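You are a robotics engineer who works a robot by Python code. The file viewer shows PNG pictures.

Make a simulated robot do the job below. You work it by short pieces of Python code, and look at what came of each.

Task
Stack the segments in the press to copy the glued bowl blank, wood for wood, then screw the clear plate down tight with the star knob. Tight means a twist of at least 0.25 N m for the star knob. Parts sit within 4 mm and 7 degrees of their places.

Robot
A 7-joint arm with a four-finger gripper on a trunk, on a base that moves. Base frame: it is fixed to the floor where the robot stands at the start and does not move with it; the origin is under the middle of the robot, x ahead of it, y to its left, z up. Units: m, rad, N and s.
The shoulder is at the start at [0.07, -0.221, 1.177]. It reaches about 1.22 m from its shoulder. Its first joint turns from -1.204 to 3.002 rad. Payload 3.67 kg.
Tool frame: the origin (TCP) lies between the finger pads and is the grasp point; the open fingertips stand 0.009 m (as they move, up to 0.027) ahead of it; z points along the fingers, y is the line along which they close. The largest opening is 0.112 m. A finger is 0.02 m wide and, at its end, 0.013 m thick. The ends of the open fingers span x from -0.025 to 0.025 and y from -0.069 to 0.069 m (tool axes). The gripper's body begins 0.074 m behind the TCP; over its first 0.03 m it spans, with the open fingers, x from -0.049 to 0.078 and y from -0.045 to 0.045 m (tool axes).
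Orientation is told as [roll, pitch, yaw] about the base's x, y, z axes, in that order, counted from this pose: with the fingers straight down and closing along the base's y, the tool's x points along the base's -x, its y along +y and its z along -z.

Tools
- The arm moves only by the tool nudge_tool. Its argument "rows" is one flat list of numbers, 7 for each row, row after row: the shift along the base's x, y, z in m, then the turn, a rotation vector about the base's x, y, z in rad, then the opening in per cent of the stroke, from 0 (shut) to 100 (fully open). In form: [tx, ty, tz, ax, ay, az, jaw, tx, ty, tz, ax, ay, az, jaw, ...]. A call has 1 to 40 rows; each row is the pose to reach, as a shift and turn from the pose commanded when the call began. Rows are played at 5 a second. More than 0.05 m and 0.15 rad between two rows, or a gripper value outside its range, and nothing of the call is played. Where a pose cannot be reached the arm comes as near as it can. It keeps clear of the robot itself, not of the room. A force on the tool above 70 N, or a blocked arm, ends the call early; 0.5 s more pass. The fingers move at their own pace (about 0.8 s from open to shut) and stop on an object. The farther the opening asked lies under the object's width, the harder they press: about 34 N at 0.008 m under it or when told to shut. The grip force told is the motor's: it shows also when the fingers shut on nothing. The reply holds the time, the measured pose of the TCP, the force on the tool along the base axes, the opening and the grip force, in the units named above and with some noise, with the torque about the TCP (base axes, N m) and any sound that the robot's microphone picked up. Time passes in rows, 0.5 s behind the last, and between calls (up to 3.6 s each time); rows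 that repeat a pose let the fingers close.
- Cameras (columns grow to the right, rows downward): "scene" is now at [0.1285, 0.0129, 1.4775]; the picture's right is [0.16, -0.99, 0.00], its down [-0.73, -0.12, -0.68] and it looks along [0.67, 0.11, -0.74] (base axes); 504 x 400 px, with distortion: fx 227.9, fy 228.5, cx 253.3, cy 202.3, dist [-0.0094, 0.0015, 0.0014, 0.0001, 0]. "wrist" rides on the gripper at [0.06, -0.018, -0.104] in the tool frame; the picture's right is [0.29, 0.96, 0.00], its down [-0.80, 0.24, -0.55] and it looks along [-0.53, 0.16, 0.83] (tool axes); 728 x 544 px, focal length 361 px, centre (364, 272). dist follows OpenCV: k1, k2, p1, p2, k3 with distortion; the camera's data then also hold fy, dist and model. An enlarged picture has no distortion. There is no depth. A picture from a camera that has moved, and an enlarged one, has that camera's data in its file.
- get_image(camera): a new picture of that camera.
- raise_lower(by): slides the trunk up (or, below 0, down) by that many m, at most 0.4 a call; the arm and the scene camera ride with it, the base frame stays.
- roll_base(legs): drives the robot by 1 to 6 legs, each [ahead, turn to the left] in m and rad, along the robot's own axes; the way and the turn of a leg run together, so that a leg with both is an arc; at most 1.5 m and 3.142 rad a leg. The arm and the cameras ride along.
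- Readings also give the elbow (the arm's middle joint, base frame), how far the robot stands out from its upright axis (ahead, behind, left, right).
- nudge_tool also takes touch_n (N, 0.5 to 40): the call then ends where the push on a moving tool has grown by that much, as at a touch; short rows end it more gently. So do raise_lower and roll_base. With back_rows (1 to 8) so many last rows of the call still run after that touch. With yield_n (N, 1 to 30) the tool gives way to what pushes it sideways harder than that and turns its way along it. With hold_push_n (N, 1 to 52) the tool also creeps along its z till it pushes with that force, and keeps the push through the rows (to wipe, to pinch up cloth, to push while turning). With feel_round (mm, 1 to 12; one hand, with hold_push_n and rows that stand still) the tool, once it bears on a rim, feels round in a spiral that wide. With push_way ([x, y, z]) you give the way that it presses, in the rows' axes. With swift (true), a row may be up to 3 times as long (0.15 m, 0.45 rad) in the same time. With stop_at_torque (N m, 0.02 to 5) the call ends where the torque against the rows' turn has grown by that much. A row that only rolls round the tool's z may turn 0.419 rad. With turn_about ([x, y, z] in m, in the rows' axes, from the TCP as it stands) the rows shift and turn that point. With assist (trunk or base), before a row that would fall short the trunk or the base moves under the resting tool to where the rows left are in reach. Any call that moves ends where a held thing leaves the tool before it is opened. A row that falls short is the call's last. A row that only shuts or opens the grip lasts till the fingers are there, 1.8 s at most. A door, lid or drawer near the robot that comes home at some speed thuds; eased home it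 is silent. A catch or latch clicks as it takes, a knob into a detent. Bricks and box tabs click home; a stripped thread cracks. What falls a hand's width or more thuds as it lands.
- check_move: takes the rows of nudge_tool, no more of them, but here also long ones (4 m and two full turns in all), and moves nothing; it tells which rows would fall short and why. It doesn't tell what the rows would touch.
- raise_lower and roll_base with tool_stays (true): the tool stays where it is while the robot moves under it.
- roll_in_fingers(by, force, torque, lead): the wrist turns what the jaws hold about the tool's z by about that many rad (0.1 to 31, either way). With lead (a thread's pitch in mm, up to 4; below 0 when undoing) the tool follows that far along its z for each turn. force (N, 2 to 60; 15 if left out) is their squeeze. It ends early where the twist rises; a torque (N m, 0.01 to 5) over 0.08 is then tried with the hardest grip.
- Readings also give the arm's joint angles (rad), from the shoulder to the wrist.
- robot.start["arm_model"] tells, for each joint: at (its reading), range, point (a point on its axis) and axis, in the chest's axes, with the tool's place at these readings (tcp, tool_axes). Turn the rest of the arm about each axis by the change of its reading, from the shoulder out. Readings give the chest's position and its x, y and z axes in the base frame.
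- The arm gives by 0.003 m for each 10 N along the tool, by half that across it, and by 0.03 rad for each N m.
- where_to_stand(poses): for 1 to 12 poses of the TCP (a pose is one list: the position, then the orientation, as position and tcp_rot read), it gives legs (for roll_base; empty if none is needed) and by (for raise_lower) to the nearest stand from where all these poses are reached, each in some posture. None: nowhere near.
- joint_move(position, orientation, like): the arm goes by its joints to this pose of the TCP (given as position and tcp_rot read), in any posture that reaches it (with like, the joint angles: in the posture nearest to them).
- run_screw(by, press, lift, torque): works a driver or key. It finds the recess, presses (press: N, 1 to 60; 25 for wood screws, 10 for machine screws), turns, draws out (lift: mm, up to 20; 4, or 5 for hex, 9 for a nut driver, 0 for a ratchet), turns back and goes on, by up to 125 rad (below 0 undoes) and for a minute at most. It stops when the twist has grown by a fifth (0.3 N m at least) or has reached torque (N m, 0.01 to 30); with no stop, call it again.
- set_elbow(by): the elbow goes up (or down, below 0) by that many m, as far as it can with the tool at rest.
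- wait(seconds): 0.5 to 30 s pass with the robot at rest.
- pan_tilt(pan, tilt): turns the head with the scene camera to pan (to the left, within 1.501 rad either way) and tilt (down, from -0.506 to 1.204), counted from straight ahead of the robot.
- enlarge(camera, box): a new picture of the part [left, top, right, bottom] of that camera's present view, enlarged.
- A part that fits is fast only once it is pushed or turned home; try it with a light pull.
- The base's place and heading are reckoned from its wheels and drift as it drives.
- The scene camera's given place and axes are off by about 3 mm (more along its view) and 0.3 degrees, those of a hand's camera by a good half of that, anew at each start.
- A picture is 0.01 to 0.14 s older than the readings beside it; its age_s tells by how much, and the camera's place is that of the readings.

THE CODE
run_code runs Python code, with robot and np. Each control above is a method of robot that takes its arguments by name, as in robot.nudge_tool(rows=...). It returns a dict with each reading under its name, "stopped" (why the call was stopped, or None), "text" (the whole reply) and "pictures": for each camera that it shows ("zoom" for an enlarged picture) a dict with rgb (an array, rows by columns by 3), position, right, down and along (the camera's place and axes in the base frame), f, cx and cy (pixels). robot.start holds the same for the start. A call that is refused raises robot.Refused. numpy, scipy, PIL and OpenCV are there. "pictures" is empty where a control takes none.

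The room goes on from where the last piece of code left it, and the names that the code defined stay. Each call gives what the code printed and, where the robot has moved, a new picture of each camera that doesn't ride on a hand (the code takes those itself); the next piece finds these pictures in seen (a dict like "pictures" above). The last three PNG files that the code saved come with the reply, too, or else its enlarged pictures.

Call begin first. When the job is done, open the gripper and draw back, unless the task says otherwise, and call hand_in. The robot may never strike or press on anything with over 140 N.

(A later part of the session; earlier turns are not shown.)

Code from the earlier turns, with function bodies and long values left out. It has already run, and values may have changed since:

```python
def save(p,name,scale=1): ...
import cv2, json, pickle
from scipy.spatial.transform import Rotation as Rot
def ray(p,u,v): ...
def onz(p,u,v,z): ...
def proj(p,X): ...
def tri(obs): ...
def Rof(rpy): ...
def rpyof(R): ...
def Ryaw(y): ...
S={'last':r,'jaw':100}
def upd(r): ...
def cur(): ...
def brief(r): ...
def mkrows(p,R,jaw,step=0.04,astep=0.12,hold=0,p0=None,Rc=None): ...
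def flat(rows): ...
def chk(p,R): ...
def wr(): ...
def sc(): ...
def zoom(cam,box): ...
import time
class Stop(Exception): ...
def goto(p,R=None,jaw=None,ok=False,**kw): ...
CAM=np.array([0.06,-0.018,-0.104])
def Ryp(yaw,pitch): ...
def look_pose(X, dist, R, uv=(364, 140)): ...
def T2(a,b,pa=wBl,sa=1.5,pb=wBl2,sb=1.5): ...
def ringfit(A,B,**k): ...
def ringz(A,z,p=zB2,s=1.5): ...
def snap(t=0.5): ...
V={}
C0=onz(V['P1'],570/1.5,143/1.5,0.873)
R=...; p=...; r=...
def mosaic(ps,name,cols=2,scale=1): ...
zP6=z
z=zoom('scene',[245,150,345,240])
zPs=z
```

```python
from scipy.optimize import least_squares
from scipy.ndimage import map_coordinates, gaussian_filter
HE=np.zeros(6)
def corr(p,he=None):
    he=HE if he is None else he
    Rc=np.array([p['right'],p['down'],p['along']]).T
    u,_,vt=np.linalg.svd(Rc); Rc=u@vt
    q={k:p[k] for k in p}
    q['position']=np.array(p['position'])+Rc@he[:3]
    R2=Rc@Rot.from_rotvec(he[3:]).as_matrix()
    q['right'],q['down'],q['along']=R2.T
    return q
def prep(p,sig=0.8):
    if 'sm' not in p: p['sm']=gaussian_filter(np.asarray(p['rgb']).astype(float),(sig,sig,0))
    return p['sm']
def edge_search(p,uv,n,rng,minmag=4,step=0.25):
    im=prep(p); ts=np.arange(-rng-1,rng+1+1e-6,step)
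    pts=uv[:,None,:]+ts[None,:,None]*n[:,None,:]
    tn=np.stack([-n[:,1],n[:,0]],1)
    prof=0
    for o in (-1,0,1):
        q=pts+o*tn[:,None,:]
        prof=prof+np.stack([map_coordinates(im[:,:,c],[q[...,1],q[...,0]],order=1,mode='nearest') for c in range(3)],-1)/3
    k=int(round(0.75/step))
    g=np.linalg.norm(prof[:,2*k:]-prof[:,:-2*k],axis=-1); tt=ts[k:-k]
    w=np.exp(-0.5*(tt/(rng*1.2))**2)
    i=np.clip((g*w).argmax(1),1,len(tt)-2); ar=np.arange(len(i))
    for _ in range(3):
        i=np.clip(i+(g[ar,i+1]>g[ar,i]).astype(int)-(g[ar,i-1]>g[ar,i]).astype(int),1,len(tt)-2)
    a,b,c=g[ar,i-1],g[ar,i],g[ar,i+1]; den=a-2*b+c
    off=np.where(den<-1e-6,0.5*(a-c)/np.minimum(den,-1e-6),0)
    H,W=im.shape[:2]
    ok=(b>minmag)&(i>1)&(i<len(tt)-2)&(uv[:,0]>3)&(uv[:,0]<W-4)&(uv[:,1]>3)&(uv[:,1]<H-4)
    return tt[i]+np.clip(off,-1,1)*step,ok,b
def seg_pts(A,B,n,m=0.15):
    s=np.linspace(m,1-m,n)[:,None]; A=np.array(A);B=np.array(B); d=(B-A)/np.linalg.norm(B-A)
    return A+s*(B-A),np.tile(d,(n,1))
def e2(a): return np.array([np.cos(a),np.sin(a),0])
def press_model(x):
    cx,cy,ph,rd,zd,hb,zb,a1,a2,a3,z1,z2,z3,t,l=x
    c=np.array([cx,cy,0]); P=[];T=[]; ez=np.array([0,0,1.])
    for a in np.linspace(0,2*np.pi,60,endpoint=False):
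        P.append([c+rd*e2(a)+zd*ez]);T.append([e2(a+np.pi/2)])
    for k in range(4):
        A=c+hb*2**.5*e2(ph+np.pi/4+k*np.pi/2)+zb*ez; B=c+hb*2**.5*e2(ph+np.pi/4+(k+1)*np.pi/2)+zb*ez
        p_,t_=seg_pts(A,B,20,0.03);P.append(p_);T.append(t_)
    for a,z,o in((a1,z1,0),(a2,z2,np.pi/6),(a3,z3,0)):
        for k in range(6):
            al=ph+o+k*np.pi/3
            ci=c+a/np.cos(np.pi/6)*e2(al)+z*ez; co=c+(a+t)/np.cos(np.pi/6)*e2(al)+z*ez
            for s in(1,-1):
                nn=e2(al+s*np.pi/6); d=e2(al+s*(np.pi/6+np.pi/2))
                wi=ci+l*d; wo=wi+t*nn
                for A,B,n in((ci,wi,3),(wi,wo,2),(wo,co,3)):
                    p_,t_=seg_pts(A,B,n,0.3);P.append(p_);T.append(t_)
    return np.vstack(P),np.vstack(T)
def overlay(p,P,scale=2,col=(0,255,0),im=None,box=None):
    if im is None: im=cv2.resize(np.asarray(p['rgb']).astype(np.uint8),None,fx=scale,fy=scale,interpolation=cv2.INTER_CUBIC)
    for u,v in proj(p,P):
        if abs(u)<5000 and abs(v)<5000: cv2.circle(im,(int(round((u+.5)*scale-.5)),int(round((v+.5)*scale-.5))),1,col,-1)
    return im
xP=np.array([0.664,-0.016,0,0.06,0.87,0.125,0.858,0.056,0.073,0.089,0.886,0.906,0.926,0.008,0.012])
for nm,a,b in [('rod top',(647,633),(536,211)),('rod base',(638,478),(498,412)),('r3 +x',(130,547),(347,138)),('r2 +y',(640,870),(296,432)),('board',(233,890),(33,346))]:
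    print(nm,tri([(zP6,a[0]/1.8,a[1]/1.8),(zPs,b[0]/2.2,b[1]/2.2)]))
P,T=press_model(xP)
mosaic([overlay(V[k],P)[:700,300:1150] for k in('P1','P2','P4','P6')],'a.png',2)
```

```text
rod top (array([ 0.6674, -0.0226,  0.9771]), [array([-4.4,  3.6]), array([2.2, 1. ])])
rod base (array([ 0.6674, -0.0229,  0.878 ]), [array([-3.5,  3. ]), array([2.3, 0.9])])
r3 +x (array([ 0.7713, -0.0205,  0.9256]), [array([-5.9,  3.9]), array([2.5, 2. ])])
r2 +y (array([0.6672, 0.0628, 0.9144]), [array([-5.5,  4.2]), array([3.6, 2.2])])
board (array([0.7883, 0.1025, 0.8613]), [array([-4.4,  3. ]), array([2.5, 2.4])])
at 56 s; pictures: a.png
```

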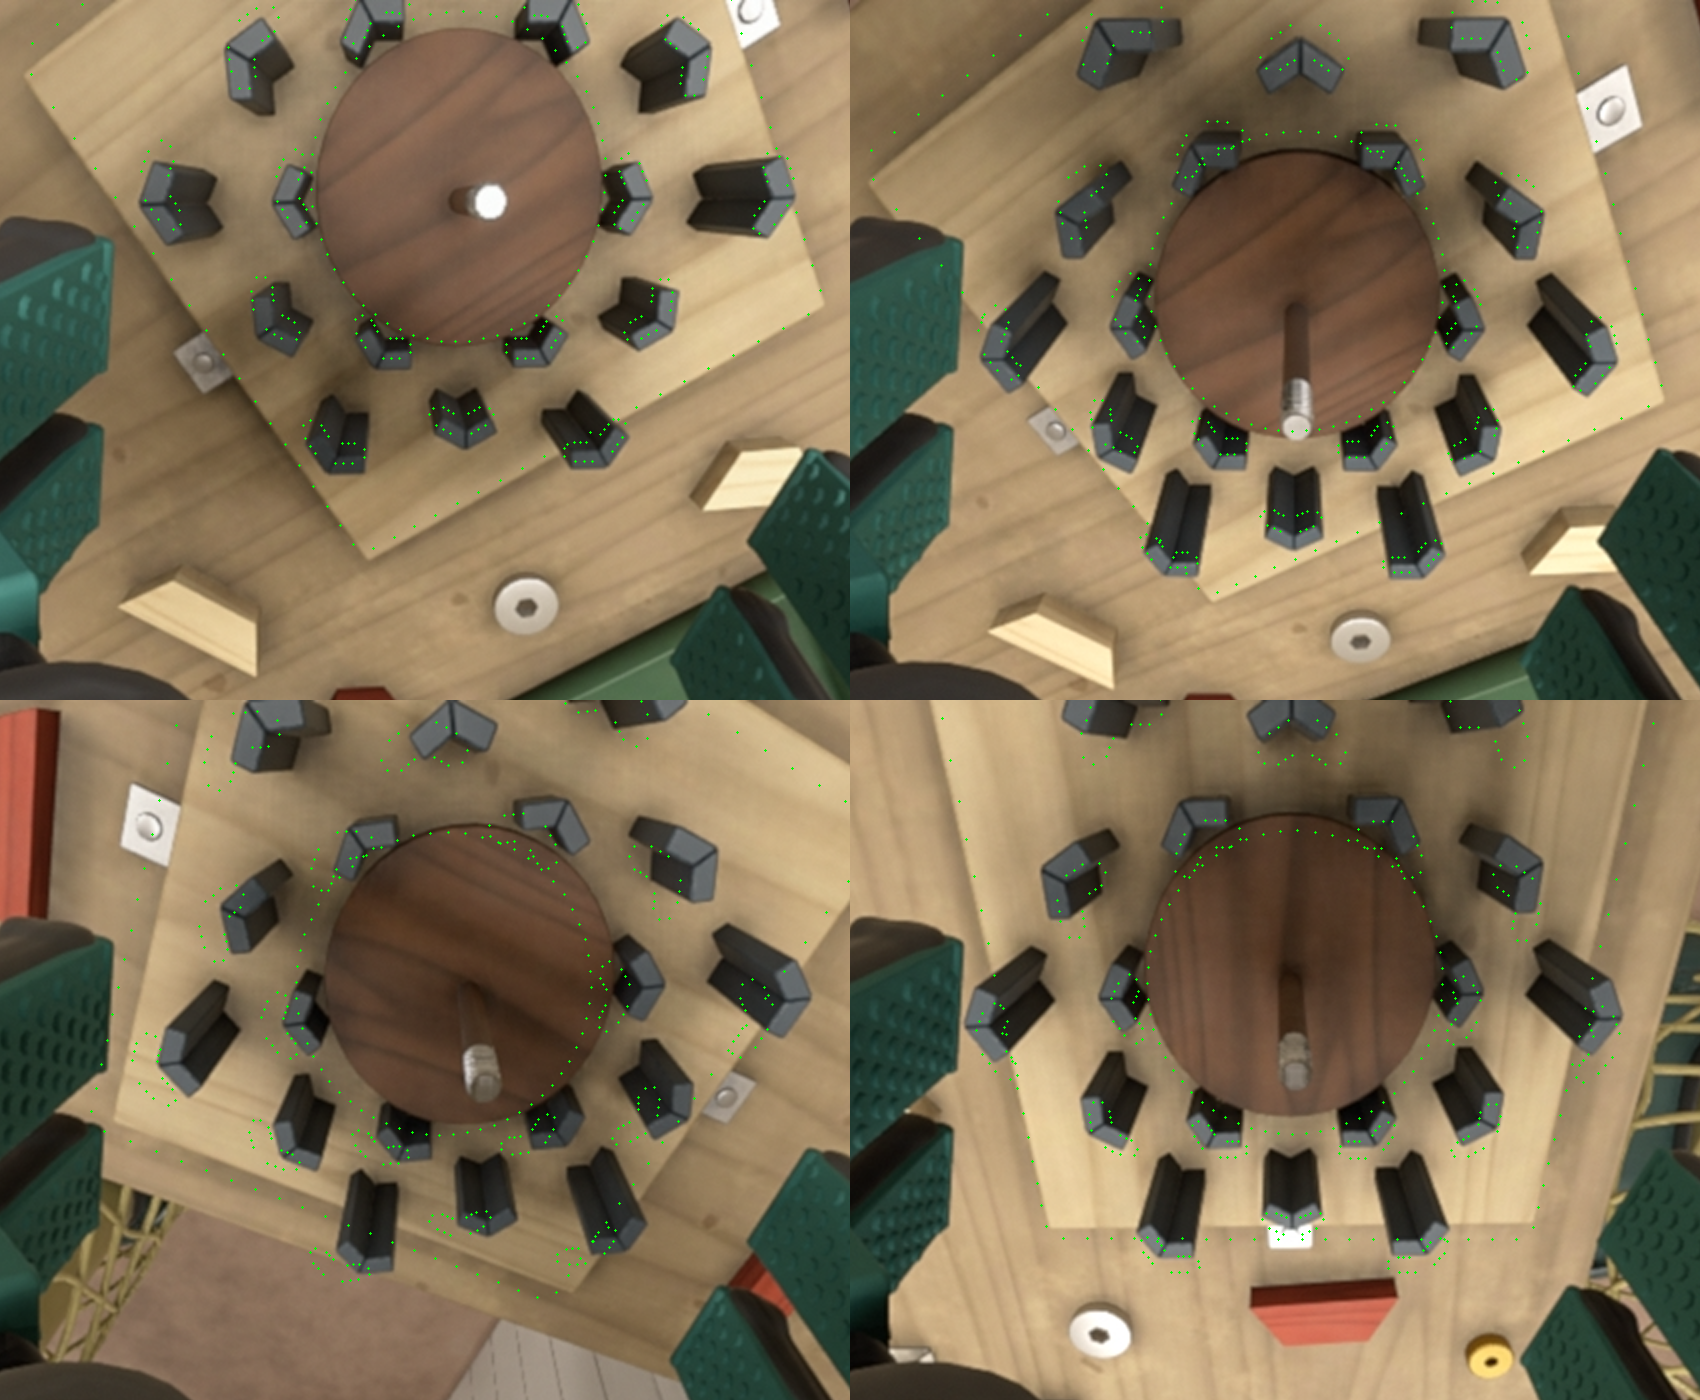

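```python
man={'P1':{'--':(25,75),'+-':(368,558),'++':(824,303),'rod':(490,201)},'P2':{'--':(20,181),'+-':(362,601),'++':(813,398),'rod':(447,427)},
'P4':{'-+':(115,420),'--':(571,591),'rod':(485,385)},'P6':{'++':(199,528),'-+':(683,522),'rod':(446,375)}}
def f(x):
    cx,cy,ph,hb,zb,zr=x[:6]; he=x[6:]; res=[]
    for k,d in man.items():
        p=corr(V[k],he)
        for n,(u,v) in d.items():
            if n=='rod': X=np.array([cx,cy,zr])
            else:
                sx=1 if n[0]=='+' else -1; sy=1 if n[1]=='+' else -1
                X=np.array([cx,cy,zb])+hb*(sx*e2(ph)+sy*e2(ph+np.pi/2))
            res+=list(proj(p,X)[0]-[(u+300+.5)/2-.5,(v+.5)/2-.5])
    return np.r_[res,he[:3]/0.002*0.5,he[3:]/0.003*0.5]
s=least_squares(f,np.r_[0.667,-0.02,0,0.125,0.86,0.977,np.zeros(6)],x_scale=0.01); print(s.x); print(s.fun.round(1))
for k in ['P%d'%i for i in range(1,7)]:
    p=V[k]; Rc=np.array([p['right'],p['down'],p['along']]).T
    print(k,p['R'].T@(p['position']-p['tcp']),Rot.from_matrix(p['R'].T@Rc).as_rotvec())
```

```text
[ 0.6686 -0.0213  0.0138  0.1226  0.8603  0.9777 -0.0021  0.002   0.0019 -0.0019 -0.0034  0.0028]
[ 0.1  0.2  0.4  0.4 -0.1  1.   1.1 -0.5 -0.8  0.7  0.4 -0.1 -0.2  0.9  0.2 -0.7 -0.6 -0.2  0.8 -0.2 -1.1  1.   0.3 -1.1 -0.2 -0.9 -0.  -0.4 -0.5  0.5  0.5
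 -0.3 -0.6  0.5]
P1 [ 0.0605 -0.0175 -0.1032] [-0.4994 -0.3741  1.2386]
P2 [ 0.0597 -0.0184 -0.103 ] [-0.5028 -0.3731  1.2391]
P3 [ 0.0607 -0.0185 -0.103 ] [-0.504  -0.3776  1.238 ]
P4 [ 0.0608 -0.0163 -0.1029] [-0.505  -0.3723  1.2407]
P5 [ 0.0613 -0.0191 -0.1032] [-0.5043 -0.3724  1.2393]
P6 [ 0.0612 -0.0159 -0.1021] [-0.5023 -0.3728  1.2388]
at 56 s; pictures: none, as the robot has not moved
```

```python
for i in range(5):
    r=robot.wait(seconds=0.5); g=robot.get_image(camera='wrist'); p=g['pictures']['wrist']
    print(r['position'],r['tcp_rot'],p['position'],p['along'],p['right'],r['joint angles'],r['chest position'])
print(g.keys(), g['text'])
```

```text
[0.6737, -0.0329, 1.0692] [0.004, -0.003, 1.283] [ 0.6719 -0.0965  1.1711] [-0.0057  0.5554 -0.8315] [-1.     -0.0057  0.003 ] [2.117, 1.723, 1.347, 2.346, 1.744, 1.852, 2.712] [0.1622, 0.3622, 1.18]
[0.6737, -0.0329, 1.0692] [0.004, -0.003, 1.283] [ 0.6719 -0.0965  1.1711] [-0.0057  0.5554 -0.8316] [-1.     -0.0057  0.003 ] [2.117, 1.723, 1.347, 2.346, 1.744, 1.852, 2.712] [0.1622, 0.3622, 1.18]
[0.6737, -0.0329, 1.0692] [0.004, -0.003, 1.283] [ 0.6719 -0.0965  1.1711] [-0.0057  0.5554 -0.8315] [-1.     -0.0057  0.0031] [2.117, 1.723, 1.347, 2.346, 1.744, 1.852, 2.712] [0.1622, 0.3622, 1.18]
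[0.6737, -0.0329, 1.0692] [0.004, -0.003, 1.283] [ 0.6719 -0.0965  1.1711] [-0.0057  0.5554 -0.8315] [-1.     -0.0057  0.003 ] [2.117, 1.723, 1.347, 2.346, 1.744, 1.852, 2.712] [0.1622, 0.3622, 1.18]
[0.6737, -0.0329, 1.0692] [0.004, -0.003, 1.283] [ 0.6719 -0.0965  1.1711] [-0.0057  0.5554 -0.8316] [-1.     -0.0057  0.003 ] [2.117, 1.723, 1.347, 2.346, 1.744, 1.852, 2.712] [0.1622, 0.3622, 1.18]
dict_keys(['stopped', 'text', 'taken', 'pictures']) taken
at 58 s; pictures: scene
```

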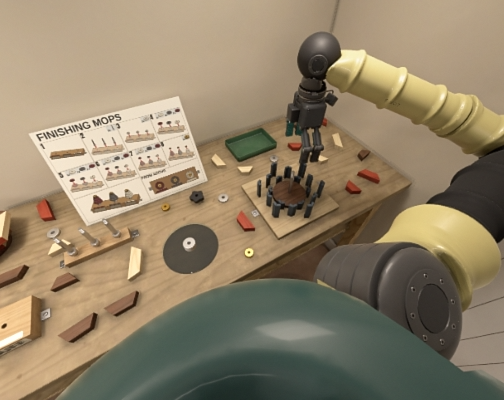

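```python
keys=['P%d'%i for i in range(1,7)]
def gather(p,P,T,rng,minmag=6):
    uv=proj(p,P); t=proj(p,P+T*1e-4)-uv; t/=np.linalg.norm(t,axis=1)[:,None]; n=np.stack([-t[:,1],t[:,0]],1)
    off,ok,mag=edge_search(p,uv,n,rng,minmag)
    return uv+off[:,None]*n,n,ok
def fit_press(x0,he0,views,rngs=(5,3,2,1.5,1.5),dv0=None,free=False):
    x=x0.copy(); he=he0.copy(); nv=len(views); dv=np.zeros((nv,6)) if dv0 is None else dv0.copy()
    for rng in rngs:
        P,T=press_model(x); ob=[gather(corr(v,he+dv[i]),P,T,rng) for i,v in enumerate(views)]
        def f(y):
            P,_=press_model(y[:15]); he=y[15:21]; d=y[21:].reshape(nv,6) if free else dv; res=[]
            for i,v in enumerate(views):
                q,n,ok=ob[i]; res.append(((proj(corr(v,he+d[i]),P[ok])-q[ok])*n[ok]).sum(1))
            res.append(he[:3]/0.002); res.append(he[3:]/0.003)
            if free: res.append((d/np.array([.001]*3+[.002]*3)).ravel())
            return np.concatenate(res)
        y0=np.r_[x,he,dv.ravel()] if free else np.r_[x,he]
        s=least_squares(f,y0,x_scale=0.01,loss='soft_l1',f_scale=0.4,max_nfev=8)
        x=s.x[:15];he=s.x[15:21]
        if free: dv=s.x[21:].reshape(nv,6)
    print('x',x,'\nhe',he,'med',np.median(abs(s.fun)),len(s.fun))
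    if free: print(dv*1000)
    return x,he,dv
for k in keys: prep(V[k])
x0=np.array([0.6686,-0.0213,0.0138,0.06,0.873,0.1226,0.8603,0.056,0.073,0.089,0.889,0.909,0.929,0.008,0.012])
he0=s.x[6:].copy()
xP,he1,_=fit_press(x0,he0,[V[k] for k in keys])
RC=Rot.from_rotvec([-0.503,-0.3735,1.2392]).as_matrix()
def viaTCP(p):
    q=dict(p); q['position']=p['tcp']+p['R']@CAM; q['right'],q['down'],q['along']=(p['R']@RC).T; return q
xP2,he2,_=fit_press(xP,he1,[viaTCP(V[k]) for k in keys],rngs=(3,2,1.5))
xP3,he3,dv3=fit_press(xP,he1,[V[k] for k in keys],rngs=(2,1.5),free=True)
P,T=press_model(xP)
mosaic([overlay(corr(V[k],he1),P)[:700,300:1150] for k in('P1','P2','P4','P6')],'a.png',2)
```

```text
x [ 0.6686 -0.0213  0.0102  0.0584  0.874   0.1234  0.8618  0.0557  0.0729  0.0898  0.8957  0.915   0.9274  0.0075  0.011 ] 
he [-0.0024  0.0011 -0.0003 -0.0066 -0.0021  0.0057] med 0.341296578764701 2133
x [ 0.6686 -0.0205 -0.0093  0.06    0.8742  0.1272  0.8606  0.0572  0.0747  0.092   0.8965  0.9169  0.9297  0.0077  0.0114] 
he [ 0.0012  0.0045 -0.0079 -0.0019 -0.0192  0.0184] med 0.39479258029888287 1976
x [ 0.6685 -0.021   0.0162  0.0583  0.874   0.1233  0.8614  0.0557  0.0728  0.0896  0.8954  0.915   0.9274  0.0075  0.011 ] 
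he [-0.0017  0.0012  0.0003 -0.0057 -0.0014 -0.0004] med 0.1989468775496911 2217
[[ 0.1356  0.4235 -0.1513  1.7169  0.1481  0.6553]
 [-0.0385 -0.5624  0.0065 -0.7909 -0.3886 -0.7175]
 [ 0.1021  0.236   0.4614  0.7132  0.4827 -0.0509]
 [-1.4037 -0.1855 -0.0211 -0.5673  0.145  -0.1601]
 [ 0.3324  0.0483  0.2886 -0.7214 -1.2164 -0.446 ]
 [-0.3031  0.1261 -0.4724 -0.2272 -0.0918  0.5785]]
at 58 s; pictures: a.png
```

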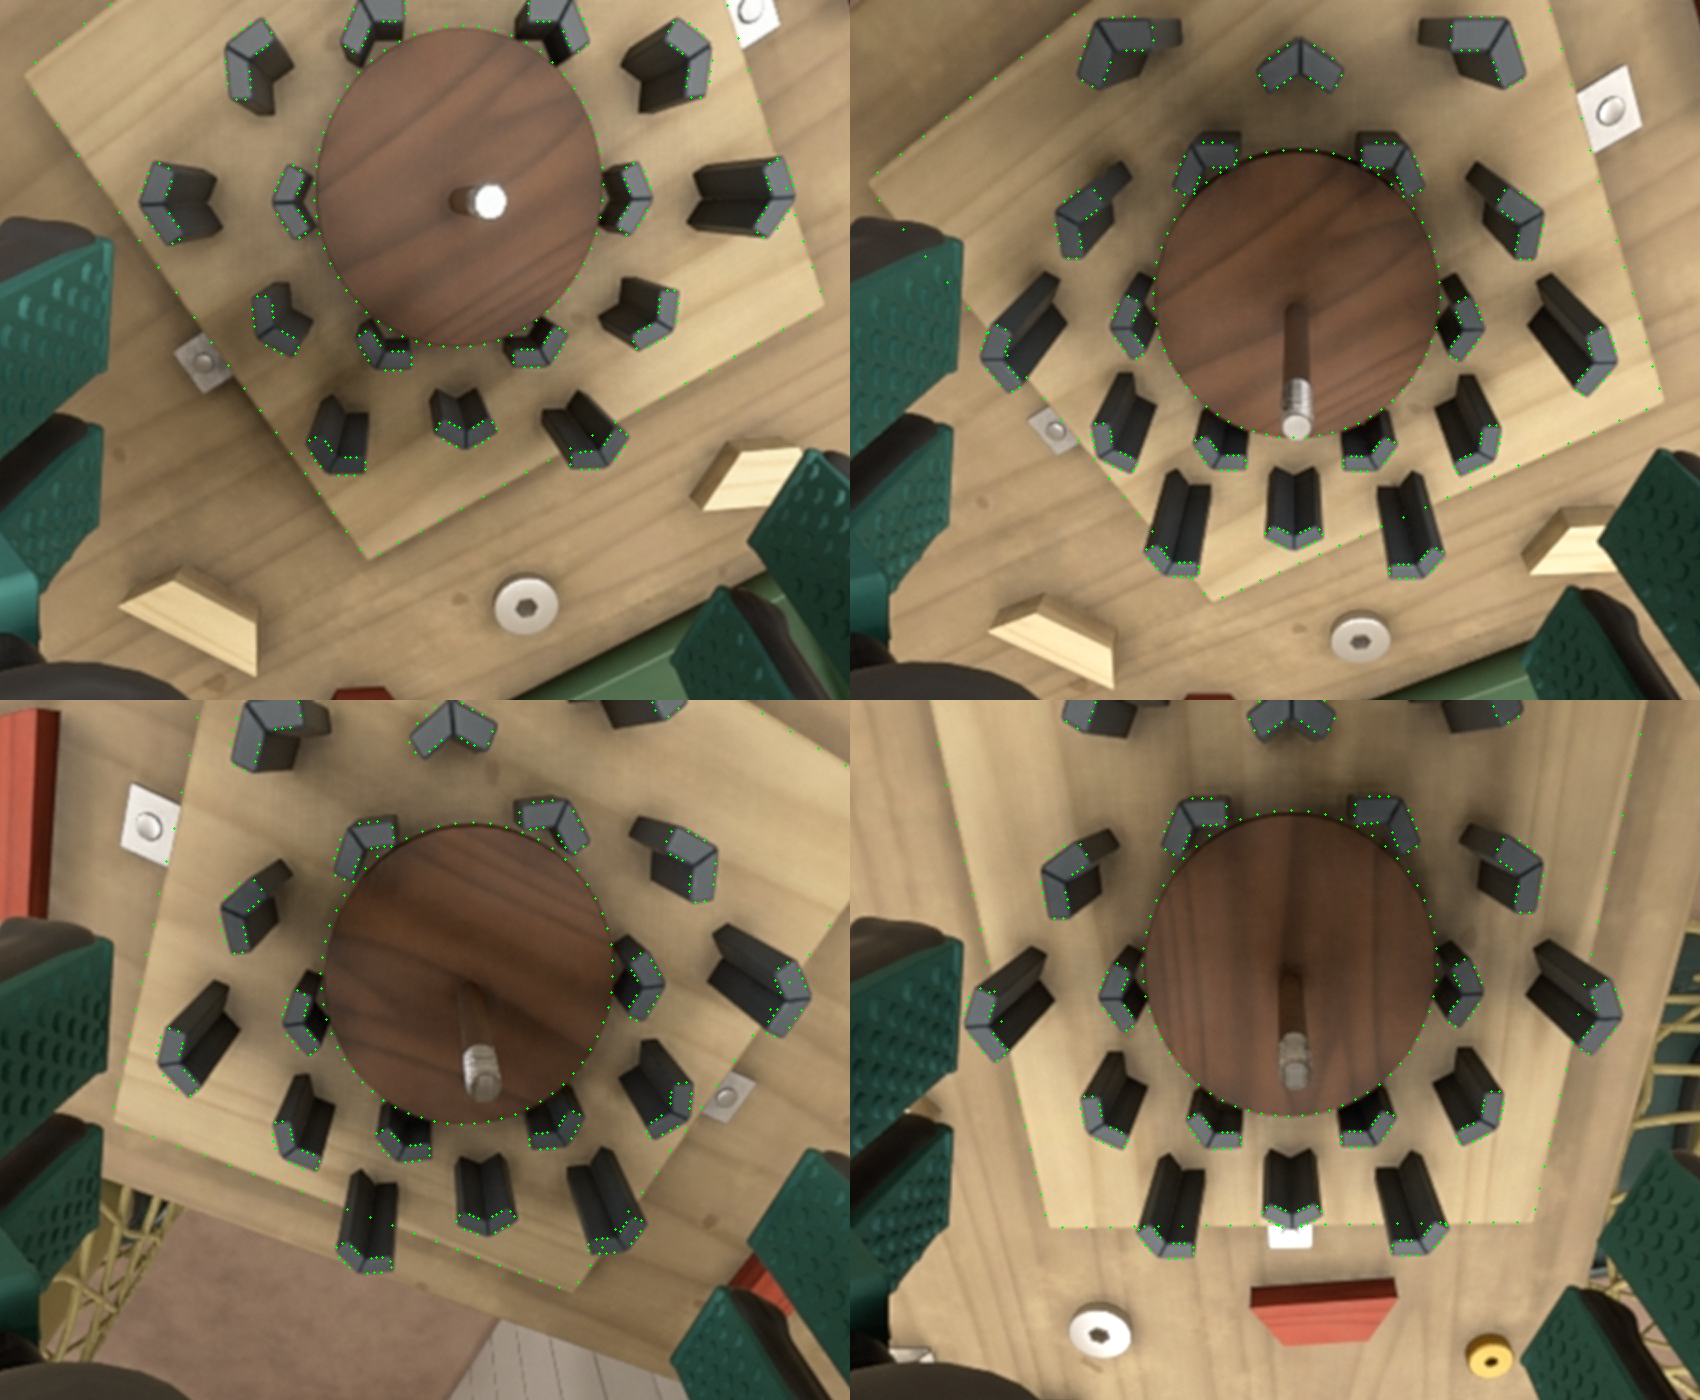

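```python
am=robot.start['arm_model']
def FK(q,cp=None,ca=None):
    R=np.eye(3);t=np.zeros(3); pts=[]
    for i in range(7):
        a=np.array(am['axis'][i]);a=a/np.linalg.norm(a);p=np.array(am['point'][i])
        pts.append(R@p+t)
        Ri=Rot.from_rotvec(a*(q[i]-am['at'][i])).as_matrix()
        t=t+R@(p-Ri@p); R=R@Ri
    P=R@np.array(am['tcp'])+t; Rt=R@np.array(am['tool_axes']).T; pts=np.array(pts)
    if cp is not None:
        A=np.array(ca).T; P=A@P+cp; Rt=A@Rt; pts=pts@A.T+cp
    return P,Rt,pts
S['cmd']=None
def meas():
    r=S['last']; return np.array(r['position']),Rof(r['tcp_rot'])
def cur():
    return S['cmd'] if S['cmd'] is not None else meas()
def goto(p,R=None,jaw=None,step=0.04,astep=0.12,hold=0,v=True,ok=False,**kw):
    if R is None: R=cur()[1]
    if jaw is None: jaw=S['jaw']
    S['jaw']=jaw; p=np.array(p,float)
    while True:
        p0,Rc=cur(); rows=mkrows(p,R,jaw,step,astep,hold); part=len(rows)>40
        if part: rows=rows[:36]
        r=upd(robot.nudge_tool(rows=flat(rows),**kw))
        if r['stopped']:
            S['cmd']=None; brief(r)
            if ok: return r
            raise Stop(r['stopped'])
        l=np.array(rows[-1]); S['cmd']=(p0+l[:3],Rot.from_rotvec(l[3:6]).as_matrix()@Rc)
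        if not part: break
    if v: brief(r)
    e=np.linalg.norm(np.array(r['position'])-p)
    if e>0.008 and not ok: print(r['text']); S['cmd']=None; raise Stop('fell short %.3f'%e)
    return r
def snap(t=0.5):
    r=upd(robot.wait(seconds=t)); p=wr(); p['tcp']=np.array(r['position']); p['R']=Rof(r['tcp_rot']); p['w']=r['gripper_width']; p['cmd']=S['cmd']
    p['q']=r['joint angles']; p['fk']=FK(r['joint angles'],r['chest position'],r['chest axes'])[:2]; return p
r=upd(robot.joint_move(position=[0.67,-0.03,1.08],orientation=[0,0,0.8],like=S['last']['joint angles'])); print(r['text'])
S['cmd']=(np.array([0.67,-0.03,1.08]),Ryaw(0.8))
C0=np.array([0.6686,-0.021,0.874])
cfg=[(-5.3,0,0.36,(460,130)),(-5.3,0,0.36,(290,100)),(-4.4,0,0.27,(380,170)),(-4.4,0.1,0.40,(380,290)),(-3.4,0,0.28,(400,130)),(-3.4,0,0.40,(540,100)),(-2.3,0,0.40,(230,60)),(-2.3,0,0.27,(370,190)),(-1.2,0.2,0.35,(380,250)),(-1.2,0,0.28,(370,150))]
for i,(yaw,pit,d,uv) in enumerate(cfg):
    R=Ryp(yaw,pit); p=look_pose(C0,d,R,uv=uv)
    print(p.round(3), np.hypot(p[0]-0.275,p[1]-0.16).round(3))
```

```text
t: 65.0
position: [0.6682, -0.0305, 1.0803]
tcp_rot: [0.006, -0.004, 0.795]
force: [0.7, 0.0, -0.3]
ft_torque: [-0.02, -0.03, -0.03]
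gripper_width: 0.112
grip_force: 0.0
joint angles: [0.937, 1.796, 2.44, 2.344, -1.299, -1.649, 0.017]
elbow: [0.3168, -0.3555, 1.2543]
trunk travel left (down, up): [-0.629, 0.211]
robot x, y, heading: [0.1626, 0.3648, 0.195]
stands out: [0.483, 0.28, 0.3, 0.824]
chest position: [0.1622, 0.3617, 1.1752]
chest axes: [[0.9806, 0.1958, -0.0001], [-0.1958, 0.9806, 0.0008], [0.0002, -0.0008, 1.0]]
head pan, tilt: [-0.7, 0.901]
stops so far: 2
[ 0.748 -0.056  1.112] 0.52
[0.61 0.01 1.12] 0.367
[ 0.689 -0.031  1.027] 0.456
[ 0.775 -0.133  1.107] 0.58
[0.664 0.005 1.043] 0.418
[0.652 0.14  1.132] 0.378
[ 0.761 -0.111  1.15 ] 0.557
[0.679 0.011 1.022] 0.43
[0.602 0.02  1.089] 0.356
[ 0.659 -0.016  1.041] 0.423
at 65 s; pictures: scene
```

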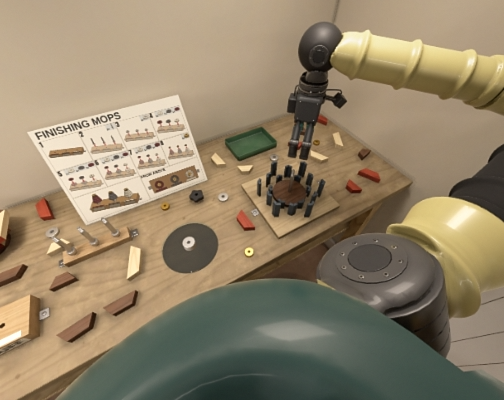

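```python
S['yaw']=0.8
def go(p,yaw=None,pitch=0,roll=0,check=True,**kw):
    if yaw is None: yaw=S['yaw']
    p=np.array(p,float); p0,_=cur(); y0=S['yaw']; n=max(1,int(np.ceil(abs(yaw-y0)/2.6)))
    for k in range(1,n+1):
        pk=p0+(p-p0)*k/n; yk=y0+(yaw-y0)*k/n; R=Rof([roll,pitch,yk])
        if check:
            pc,Rc=cur(); t=robot.check_move(rows=flat([list(pk-pc)+list(Rot.from_matrix(R@Rc.T).as_rotvec())+[S['jaw']]]))['text']
            if 'every row is in reach' not in t: raise Stop(t)
        try: r=goto(pk,R,**kw)
        finally:
            ym=S['last']['tcp_rot'][2]; ref=(S['yaw']+yk)/2; S['yaw']=ym+2*np.pi*round((ref-ym)/(2*np.pi))
        if r['stopped']: return r
        S['yaw']=yk
    return r
cfg=[(0.98,0,0.36,(460,130)),(0.98,0,0.36,(310,100)),(1.88,0,0.27,(380,170)),(1.88,0.1,0.40,(380,290)),(2.88,0,0.28,(400,130)),(2.88,0,0.40,(500,100)),(0,0,0.29,(380,150)),(-1.2,0,0.28,(370,150)),(-2.0,0,0.40,(230,60)),(-2.0,0,0.275,(370,190))]
for i,(yaw,pit,d,uv) in enumerate(cfg):
    R=Ryp(yaw,pit); p=look_pose(C0,d,R,uv=uv)
    r=go(p,yaw,pit,v=False); V['Q%d'%i]=v=snap(); print(r['joint angles'],r['elbow'],(v['tcp']-p)*1000,(v['position']-R@CAM-p)*1000,(v['fk'][0]-p)*1000)
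```

```text
[1.054, 1.609, 2.436, 2.131, -1.36, -1.854, -0.225] [0.3911, -0.3448, 1.1896] [ 2.1726 -2.2719 -1.6842] [ 2.545  -2.8156 -0.9842] [ 0.9794 -2.2097 -0.5397]
[1.375, 1.696, 2.238, 2.421, -1.196, -1.854, 0.003] [0.3444, -0.3568, 1.1963] [-0.4655  1.5363 -1.3974] [ 0.1069  0.7926 -1.3974] [-0.5954  1.3287 -0.0437]
[1.292, 1.716, 2.023, 2.328, -1.422, -1.672, -1.056] [0.3387, -0.3553, 1.195] [-0.649   0.4994  0.5609] [ 0.2466 -0.6234 -0.1391] [0.558  0.3414 0.8572]
[1.386, 1.639, 2.08, 2.044, -1.506, -1.883, -1.283] [0.3715, -0.3506, 1.1879] [ 0.3689  1.6679 -1.5157] [ 0.1152 -0.1307 -1.7862] [ 0.3104  2.2485 -1.717 ]
[1.412, 1.684, 1.965, 2.407, -1.382, -1.714, -1.946] [0.3561, -0.3548, 1.1926] [-0.6827  0.9089  1.1987] [-0.2967 -0.9616  0.0987] [-0.7367  1.3017  1.1496]
[1.632, 1.389, 2.042, 2.398, -1.157, -1.911, -1.602] [0.494, -0.3111, 1.1933] [ 0.2045 -0.4339 -0.4129] [ 0.5906 -2.6044 -1.2129] [-0.4756  0.0128 -1.1264]
[1.618, 1.758, 1.768, 2.377, -1.398, -1.745, 0.833] [0.3107, -0.3584, 1.1852] [-1.6786 -0.0855  1.1059] [-0.8786  0.1145 -0.3941] [-1.0571  0.7258  0.4101]
[1.627, 1.728, 1.737, 2.4, -1.408, -1.724, 2.08] [0.3287, -0.3582, 1.1822] [ 0.8967  0.2764 -1.2438] [ 0.0149 -1.4235 -0.7438] [-0.8811  1.2014 -0.3312]
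[1.733, 1.546, 1.815, 2.018, -1.384, -1.936, 2.704] [0.4195, -0.3417, 1.1956] [-1.3925 -0.576  -0.474 ] [-0.9939 -0.6245 -0.974 ] [-0.4405  0.9302 -1.1293]
[1.655, 1.662, 1.665, 2.417, -1.445, -1.696, 2.96] [0.365, -0.3532, 1.1851] [-1.558  -0.3926  1.1259] [-1.3595 -0.5411  0.0259] [-1.5908  0.2755 -0.4571]
at 92 s; pictures: scene
```

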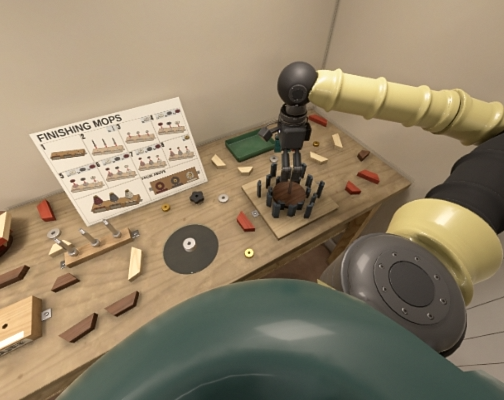

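```python
keys=['P%d'%i for i in range(1,7)]+['Q%d'%i for i in range(10)]
for k in keys: prep(V[k])
views=[V[k] for k in keys]
t0=time.time()
xP,he1,_=fit_press(xP3,he3,views,rngs=(4,3,2))
xP3,he3,dv3=fit_press(xP,he1,views,rngs=(2,1.5),free=True); print(time.time()-t0)
# compare vision-derived camera pose with each source, in the tool frame
for src in ['cam','tcp','fk','cmd']:
    D=[]
    for i,k in enumerate(keys):
        if k[0]!='Q': continue
        v=V[k]; c=corr(v,he3+dv3[i]); Rc=np.array([c['right'],c['down'],c['along']]).T
        if src=='cam': Rs=np.array([v['right'],v['down'],v['along']]).T@RC.T; ps=v['position']-Rs@CAM
        elif src=='tcp': ps,Rs=v['tcp'],v['R']
        else: ps,Rs=v[src]
        Xc=Rc.T@(C0-c['position'])          # press centre in true camera frame
        Xt=Rs.T@(C0-ps)                      # in source tool frame
        D.append(np.r_[Xt-(CAM+RC@Xc),Rs.T@(c['position']-ps)-CAM,Rot.from_matrix(Rs.T@Rc@RC.T).as_rotvec()])
    D=np.array(D)*1000; print(src,D.mean(0).round(1),D.std(0).round(2))
```

```text
x [ 0.6687 -0.0212  0.0089  0.0582  0.8758  0.1238  0.862   0.0558  0.0728  0.0897  0.8967  0.9164  0.9287  0.0075  0.0111] 
he [-0.0016  0.0026 -0.001  -0.0034 -0.0049  0.0057] med 0.44568091367841023 5521
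x [ 0.6687 -0.0213  0.0139  0.0583  0.8739  0.1239  0.8603  0.0559  0.0729  0.0898  0.8946  0.9145  0.9269  0.0075  0.011 ] 
he [-0.0018  0.0012  0.0002 -0.0046 -0.0026  0.0012] med 0.2031710275687694 5670
[[ 0.0794  0.7798 -0.0108  0.6582  0.0837  0.8467]
 [ 0.0736 -0.1376  0.174  -0.798  -0.5761 -0.4881]
 [ 0.4757  0.5646  0.6142  0.1961  0.5572  0.1835]
 [-0.8039 -0.0556 -0.0108 -0.8106 -0.021  -0.0578]
 [ 0.6869 -0.0259  0.1293 -0.9492 -1.1956 -0.1651]
 [-0.2185 -0.0108 -0.5959 -0.6001 -0.1721  0.7765]
 [-0.058  -1.1836  0.7926  0.3959  3.21    2.5661]
 [-0.0965 -0.4375 -0.415   0.8137  1.4752 -0.758 ]
 [ 0.1887  0.2083  0.2603  1.1056 -0.7151  0.6043]
 [-0.0527 -0.0317  0.9286 -0.5297 -2.1282 -0.5758]
 [-0.5619  0.3115 -0.2609 -0.5294  1.7371 -0.1612]
 [-1.0941  0.1741  0.4207 -0.1188  0.1327  0.4365]
 [-0.567  -0.0562 -0.5813  0.3668 -0.7431 -1.098 ]
 [ 0.5831 -0.1178 -0.4917  0.123   0.4421 -0.1088]
 [ 1.4884 -0.3861 -0.3519  0.2857 -0.5127 -1.3592]
 [-0.0926  0.3649 -0.0447 -0.3052 -0.1721  1.3826]]
27.526129007339478
cam [-3.1 -1.6 -0.8 -1.5 -1.5 -0.5 -0.1 -4.6  2.4] [0.73 0.7  0.45 0.51 0.6  0.54 1.55 0.72 0.86]
tcp [-3.1 -1.4 -0.4 -1.1 -1.1  0.1 -0.2 -5.8  3.8] [0.43 0.7  0.61 0.66 0.93 0.54 1.68 1.46 0.87]
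fk [-3.3 -1.2 -0.5 -1.4 -1.1  0.1 -0.6 -5.8  2.9] [0.93 0.93 0.66 0.95 1.12 0.67 1.95 1.04 1.22]
cmd [-3.3 -1.8 -0.2 -1.6 -1.7  0.3 -0.1 -5.3  1.4] [0.9  0.89 0.76 0.81 1.36 1.   1.73 2.19 0.99]
at 92 s; pictures: none, as the robot has not moved
```

```python
HE=he3.copy(); PH=0.012
r=go([0.72,0.02,1.12],0.9,jaw=26,hold=3); r=upd(robot.wait(seconds=0.5)); brief(r)
def scene_at(X,half=0.13):
    s=sc(); uv=proj(s,X)[0]; d=np.dot(np.array(X)-s['position'],s['along']); h=max(42,half/d*228)
    return zoom('scene',[max(0,uv[0]-h),max(0,uv[1]-h*0.8),min(504,uv[0]+h),min(400,uv[1]+h*0.8)])
g1=scene_at(meas()[0]+[0,0,0.05]); g1['tcp'],g1['R']=meas(); save(g1,'a.png',2)
r=go([0.72,0.02,1.12],2.47); r=upd(robot.wait(seconds=0.5))
g2=scene_at(meas()[0]+[0,0,0.05]); g2['tcp'],g2['R']=meas(); save(g2,'b.png',2)
gw=snap(); save(gw,'c.png',1.5)
```

```text
t 95.7 p [0.6938 0.0169 1.0735] rot [ 0.002  0.002 -0.551] F [-0.3, 0.4, 0.6] T [0.02, 0.03, 0.02] w 0.0298 g 0.0 stop: None
t 99.0 p [0.7206 0.0194 1.1197] rot [ 0.002 -0.001  0.898] F [-0.3, -0.4, -0.8] T [-0.02, 0.02, 0.02] w 0.0298 g 0.0 stop: None
t 99.5 p [0.7205 0.0194 1.1198] rot [ 0.002 -0.001  0.898] F [0.2, 0.2, 0.7] T [0.02, 0.01, 0.0] w 0.0298 g 0.0 stop: None
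t 102.8 p [0.721  0.0194 1.1203] rot [-0.003 -0.004  2.467] F [0.2, -0.5, 0.1] T [-0.01, 0.01, 0.05] w 0.0298 g 0.1 stop: None
at 104 s; pictures: scene, a.png, b.png, c.png
```

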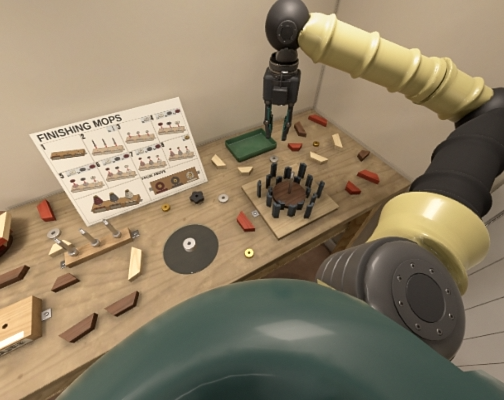

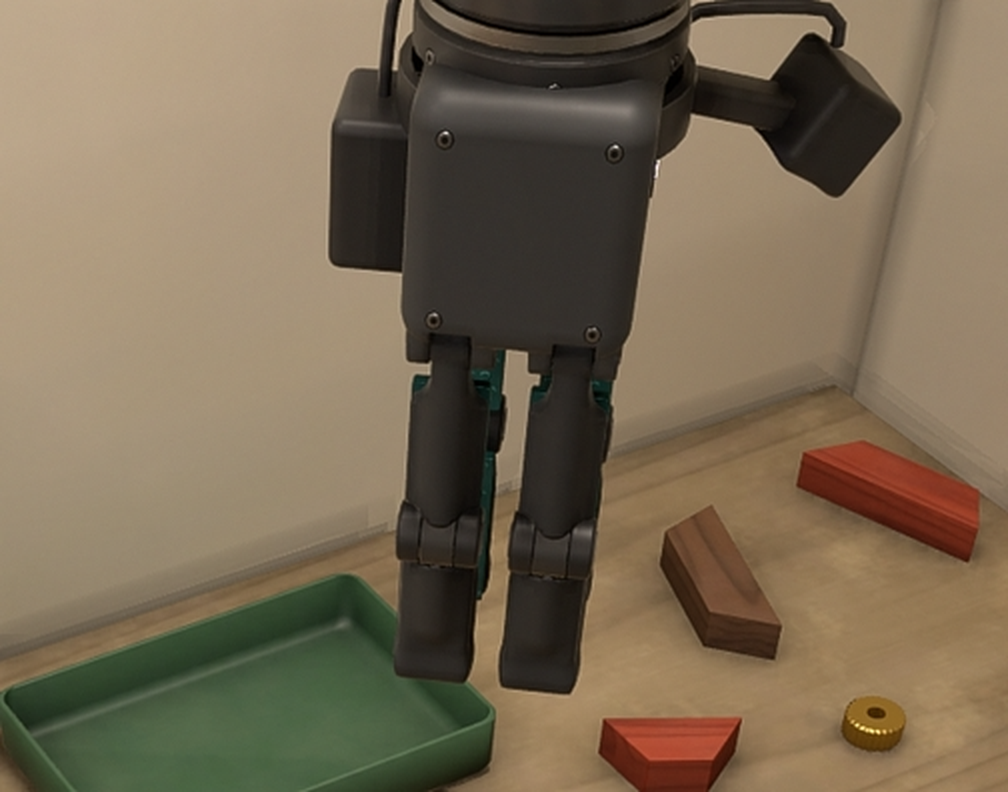

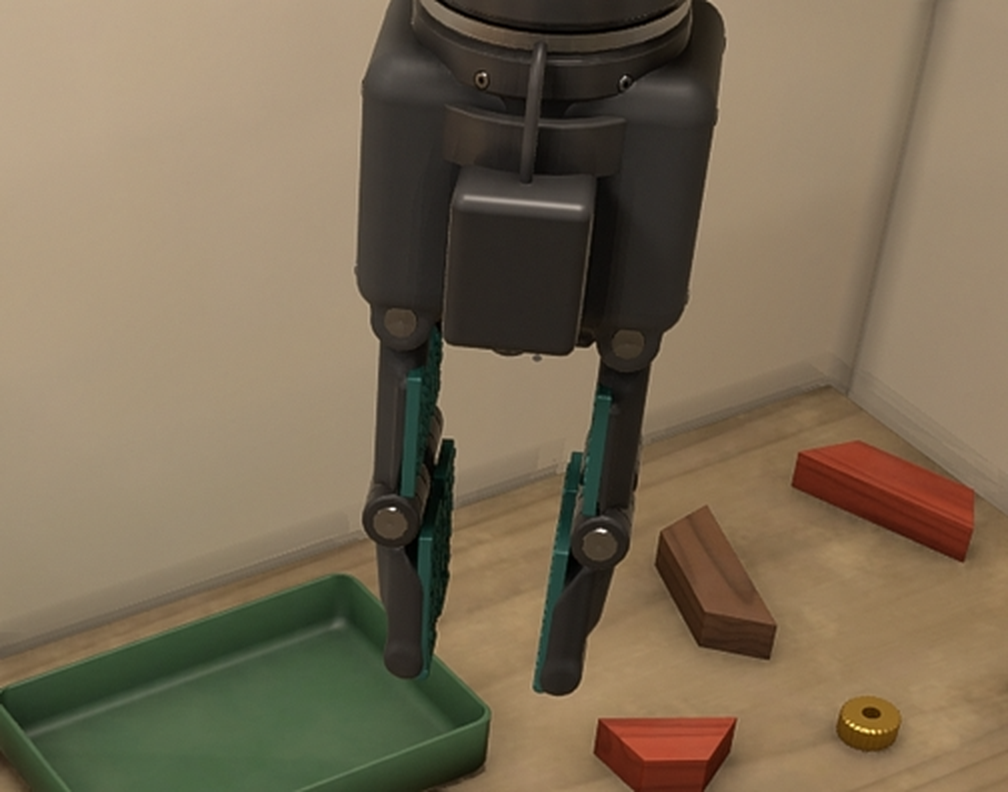

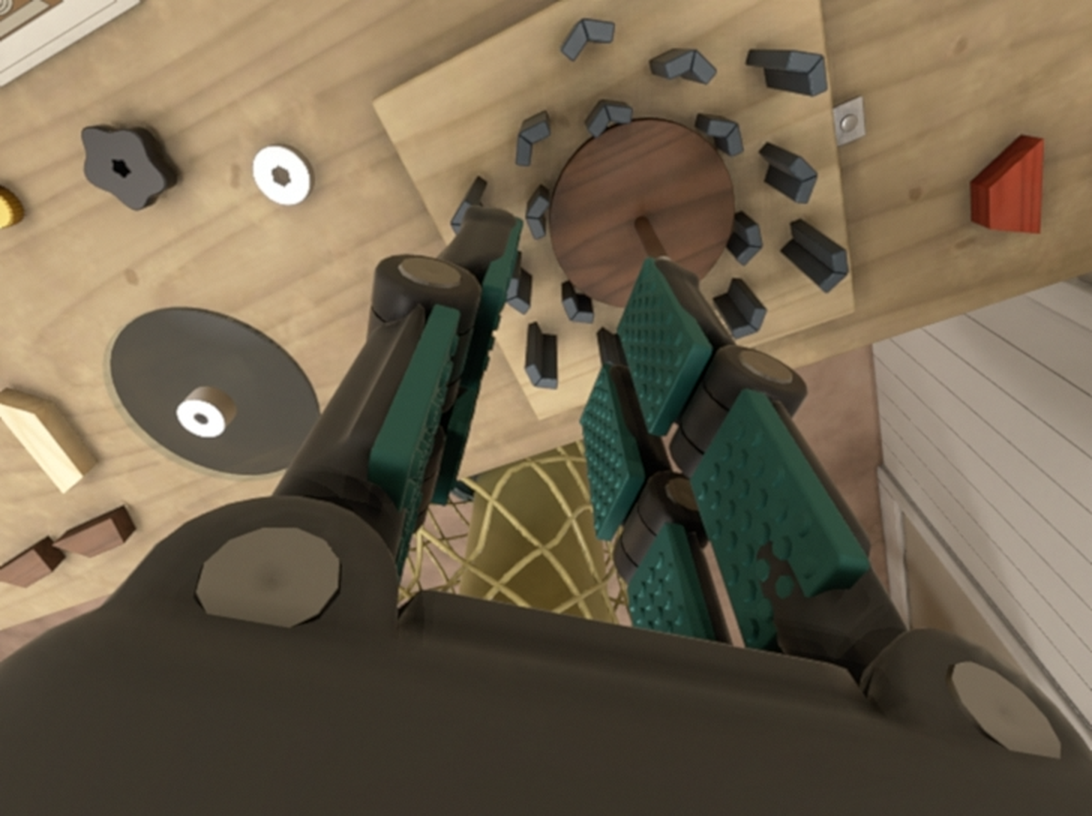

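```python
def intool(p,u,v,axis,val,tcp=None,R=None):
    tcp=p['tcp'] if tcp is None else tcp; R=p['R'] if R is None else R
    o,d=ray(p,u,v); o=R.T@(o-tcp); d=R.T@d
    return (o+d*(val-o[axis])/d[axis])*1000
for n,(u,v) in dict(tipL=(403,678),tipR=(558,695),tipoutL=(384,655),tipoutR=(582,672),padL=(428,670),padR=(534,686),knL=(362,520),knR=(631,543),kcL=(391,522),kcR=(600,543),proxL=(378,400),proxR=(646,420),baseL=(400,322),baseR=(628,345),midL=(380,590),midR=(602,610)).items():
    print(n,intool(g2,u/2,v/2,0,-0.0245).round(1))
for n,(u,v) in dict(a=(395,665),b=(472,668),c=(499,676),d=(578,680)).items(): print(n,intool(g1,u/2,v/2,1,0.026).round(1))
for n,(u,v) in dict(a=(396,540),b=(481,545),c=(509,550),d=(597,555)).items(): print('kn',n,intool(g1,u/2,v/2,1,0.032).round(1))
# pad corners in the wrist view
gc=corr(gw)
for n,(u,v) in dict(L=(522,221),R=(648,257)).items(): print(n,intool(gc,(u+.5)/1.5-.5,(v+.5)/1.5-.5,0,0.024).round(1))
```

```text
tipL [-24.5 -20.7  22.8]
tipR [-24.5  23.4  22.9]
tipoutL [-24.5 -26.5  15.8]
tipoutR [-24.5  29.2  14.4]
padL [-24.5 -13.8  19.2]
padR [-24.5  16.4  20.7]
knL [-24.5 -34.4 -25.8]
knR [-24.5  37.3 -27.1]
kcL [-24.5 -26.5 -26.1]
kcR [-24.5  29.3 -26.1]
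proxL [-24.5 -31.5 -60.3]
proxR [-24.5  36.4 -61.8]
baseL [-24.5 -27.  -81.3]
baseR [-24.5  29.4 -80.8]
midL [-24.5 -28.6  -5. ]
midR [-24.5  32.3  -6. ]
a [-24.3  26.   17.6]
b [-2.6 26.  16. ]
c [ 5.2 26.  17.7]
d [27.2 26.  16.3]
kn a [-25.2  32.  -25.8]
kn b [ -2.6  32.  -26.8]
kn c [  4.8  32.  -26.1]
kn d [ 27.9  32.  -27.2]
L [ 24.  -14.7  23.6]
R [24.  16.8 25.7]
at 104 s; pictures: none, as the robot has not moved
```

```python
ZS=0.8645
def view(X,yaw,d=0.38,pit=0.0,uv=(370,130),jaw=100,**kw):
    R=Ryp(yaw,pit); p=look_pose([X[0],X[1],ZS],d,R,uv=uv)
    r=go(p,yaw,pit,jaw=jaw,v=False,**kw); print(p.round(3),r['joint angles'],r['elbow']); return snap()
V['S1']=view([0.88,0.07],0.0)
V['S2']=view([0.92,-0.27],-0.6)
V['S3']=view([0.76,-0.30],-1.2)
V['S4']=view([0.60,-0.27],-1.2)
gmask=np.ones((544,728),np.uint8)
cv2.fillPoly(gmask,[(np.array([(0,195),(110,200),(235,155),(318,175),(312,400),(262,480),(330,495),(400,545),(420,580),(800,650),(720,495),(780,400),(830,325),(890,345),(990,450),(1092,470),(1092,816),(0,816)])/1.5).astype(np.int32)],0)
def rect(ps,x0,x1,y0,y1,res=0.001,z=ZS,grid=True,usemask=True):
    xs=np.arange(x1,x0,-res); ys=np.arange(y1,y0,-res); X,Y=np.meshgrid(xs,ys,indexing='ij'); P=np.stack([X.ravel(),Y.ravel(),np.full(X.size,z)],1)
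    out=np.zeros(X.shape+(3,),np.uint8); best=np.full(X.shape,-1.)
    for p in ps:
        c=corr(p); uv=proj(c,P).reshape(X.shape+(2,)).astype(np.float32)
        im=cv2.remap(np.asarray(p['rgb']).astype(np.uint8),uv[...,0],uv[...,1],cv2.INTER_CUBIC)
        m=cv2.remap(gmask if usemask else gmask*0+1,uv[...,0],uv[...,1],cv2.INTER_NEAREST)>0
        d=P-c['position']; m&=(d@c['along']>0.05).reshape(X.shape); w=(-d[:,2]/np.linalg.norm(d,axis=1)).reshape(X.shape)
        sel=m&(w>best); out[sel]=im[sel]; best[sel]=w[sel]
    if grid:
        for x in np.arange(np.ceil(x0*10)/10,x1,0.1):
            r_=int(round((x1-x)/res)); cv2.line(out,(0,r_),(12,r_),(0,0,255),1); cv2.putText(out,'%.1f'%x,(14,r_+4),0,0.45,(0,0,255),1)
        for y in np.arange(np.ceil(y0*10)/10,y1,0.1):
            c_=int(round((y1-y)/res)); cv2.line(out,(c_,0),(c_,12),(0,0,255),1); cv2.putText(out,'%.1f'%y,(c_-12,26),0,0.45,(0,0,255),1)
    return out
M=rect([V[k] for k in ['S1','S2','S3','S4','P2','P6','Q3','Q5']],0.45,1.15,-0.55,0.45); save({'rgb':M},'a.png')
```

```text
[0.865 0.06  1.132] [1.962, 1.265, 1.468, 1.943, -1.361, -1.78, 0.892] [0.5439, -0.28, 1.2475]
t: 111.1
position: [0.9022, -0.2784, 1.1285]
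tcp_rot: [0.002, 0.004, -0.6]
force: [-0.9, 0.4, 0.0]
ft_torque: [-0.04, -0.07, 0.04]
gripper_width: 0.1117
grip_force: 0.1
joint angles: [1.929, 1.491, 1.525, 1.527, -1.564, -1.885, 0.831]
elbow: [0.449, -0.3304, 1.2095]
joints allow a turn about the tool's z of: [2.094, -3.665]
trunk travel left (down, up): [-0.631, 0.209]
robot x, y, heading: [0.1626, 0.3648, 0.195]
stands out: [0.672, 0.28, 0.3, 0.844]
chest position: [0.1656, 0.346, 1.1864]
chest axes: [[0.9806, 0.1958, -0.0001], [-0.1958, 0.9805, 0.0148], [0.003, -0.0145, 0.9999]]
head pan, tilt: [-0.7, 0.901]
stops so far: 2
Traceback (most recent call last):
  File "code27", line 7, in <module>
    V['S2']=view([0.92,-0.27],-0.6)
            ~~~~^^^^^^^^^^^^^^^^^^^
  File "code27", line 5, in view
    r=go(p,yaw,pit,jaw=jaw,v=False,**kw); print(p.round(3),r['joint angles'],r['elbow']); return snap()
  File "code23", line 11, in go
    try: r=goto(pk,R,**kw)
           ~~~~^^^^^^^^^^^
  File "code22", line 35, in goto
    if e>0.008 and not ok: print(r['text']); S['cmd']=None; raise Stop('fell short %.3f'%e)
                                                            ^^^^^^^^^^^^^^^^^^^^^^^^^^^^^^^
Stop: fell short 0.009
at 111 s; pictures: scene
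```

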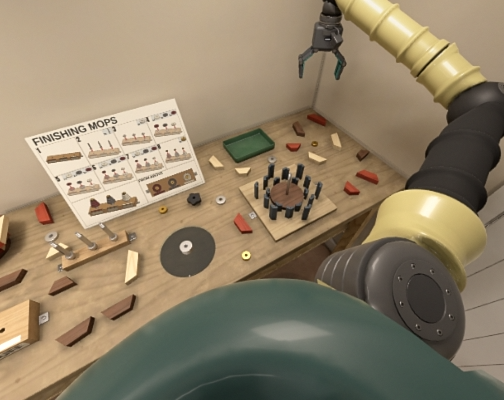

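```python
for i in range(4):
    r=upd(robot.wait(seconds=0.5)); print(r['position'],r['tcp_rot'],r['chest position'],r['chest axes'][2],r['robot x, y, heading'],r['force'])
print(r['text'])
```

```text
[0.9033, -0.2748, 1.1317] [0.0, -0.003, -0.597] [0.1669, 0.337, 1.1865] [0.0047, -0.0225, 0.9997] [0.1626, 0.3647, 0.195] [0.3, 1.0, -0.1]
[0.9017, -0.2704, 1.1334] [-0.002, -0.005, -0.597] [0.1667, 0.3403, 1.1885] [0.0043, -0.0201, 0.9998] [0.1626, 0.3647, 0.195] [0.3, -0.5, 0.8]
[0.9018, -0.2705, 1.1332] [-0.002, -0.003, -0.597] [0.1658, 0.3445, 1.1879] [0.0035, -0.0165, 0.9999] [0.1626, 0.3648, 0.195] [0.0, -0.6, -0.1]
[0.9024, -0.2719, 1.1322] [-0.002, -0.003, -0.597] [0.1643, 0.3457, 1.1878] [0.0032, -0.0148, 0.9999] [0.1626, 0.3648, 0.195] [0.3, -0.7, 0.9]
t: 113.1
position: [0.9024, -0.2719, 1.1322]
tcp_rot: [-0.002, -0.003, -0.597]
force: [0.3, -0.7, 0.9]
mean force: [0.04, -0.05, 0.22]
ft_torque: [-0.01, 0.01, -0.04]
gripper_width: 0.1117
grip_force: 0.0
joint angles: [1.932, 1.487, 1.529, 1.541, -1.567, -1.89, 0.845]
elbow: [0.4502, -0.3297, 1.2115]
trunk travel left (down, up): [-0.631, 0.209]
robot x, y, heading: [0.1626, 0.3648, 0.195]
stands out: [0.673, 0.28, 0.3, 0.841]
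chest position: [0.1643, 0.3457, 1.1878]
chest axes: [[0.9807, 0.1957, -0.0002], [-0.1957, 0.9805, 0.0151], [0.0032, -0.0148, 0.9999]]
head pan, tilt: [-0.7, 0.901]
stops so far: 2
at 113 s; pictures: scene
```

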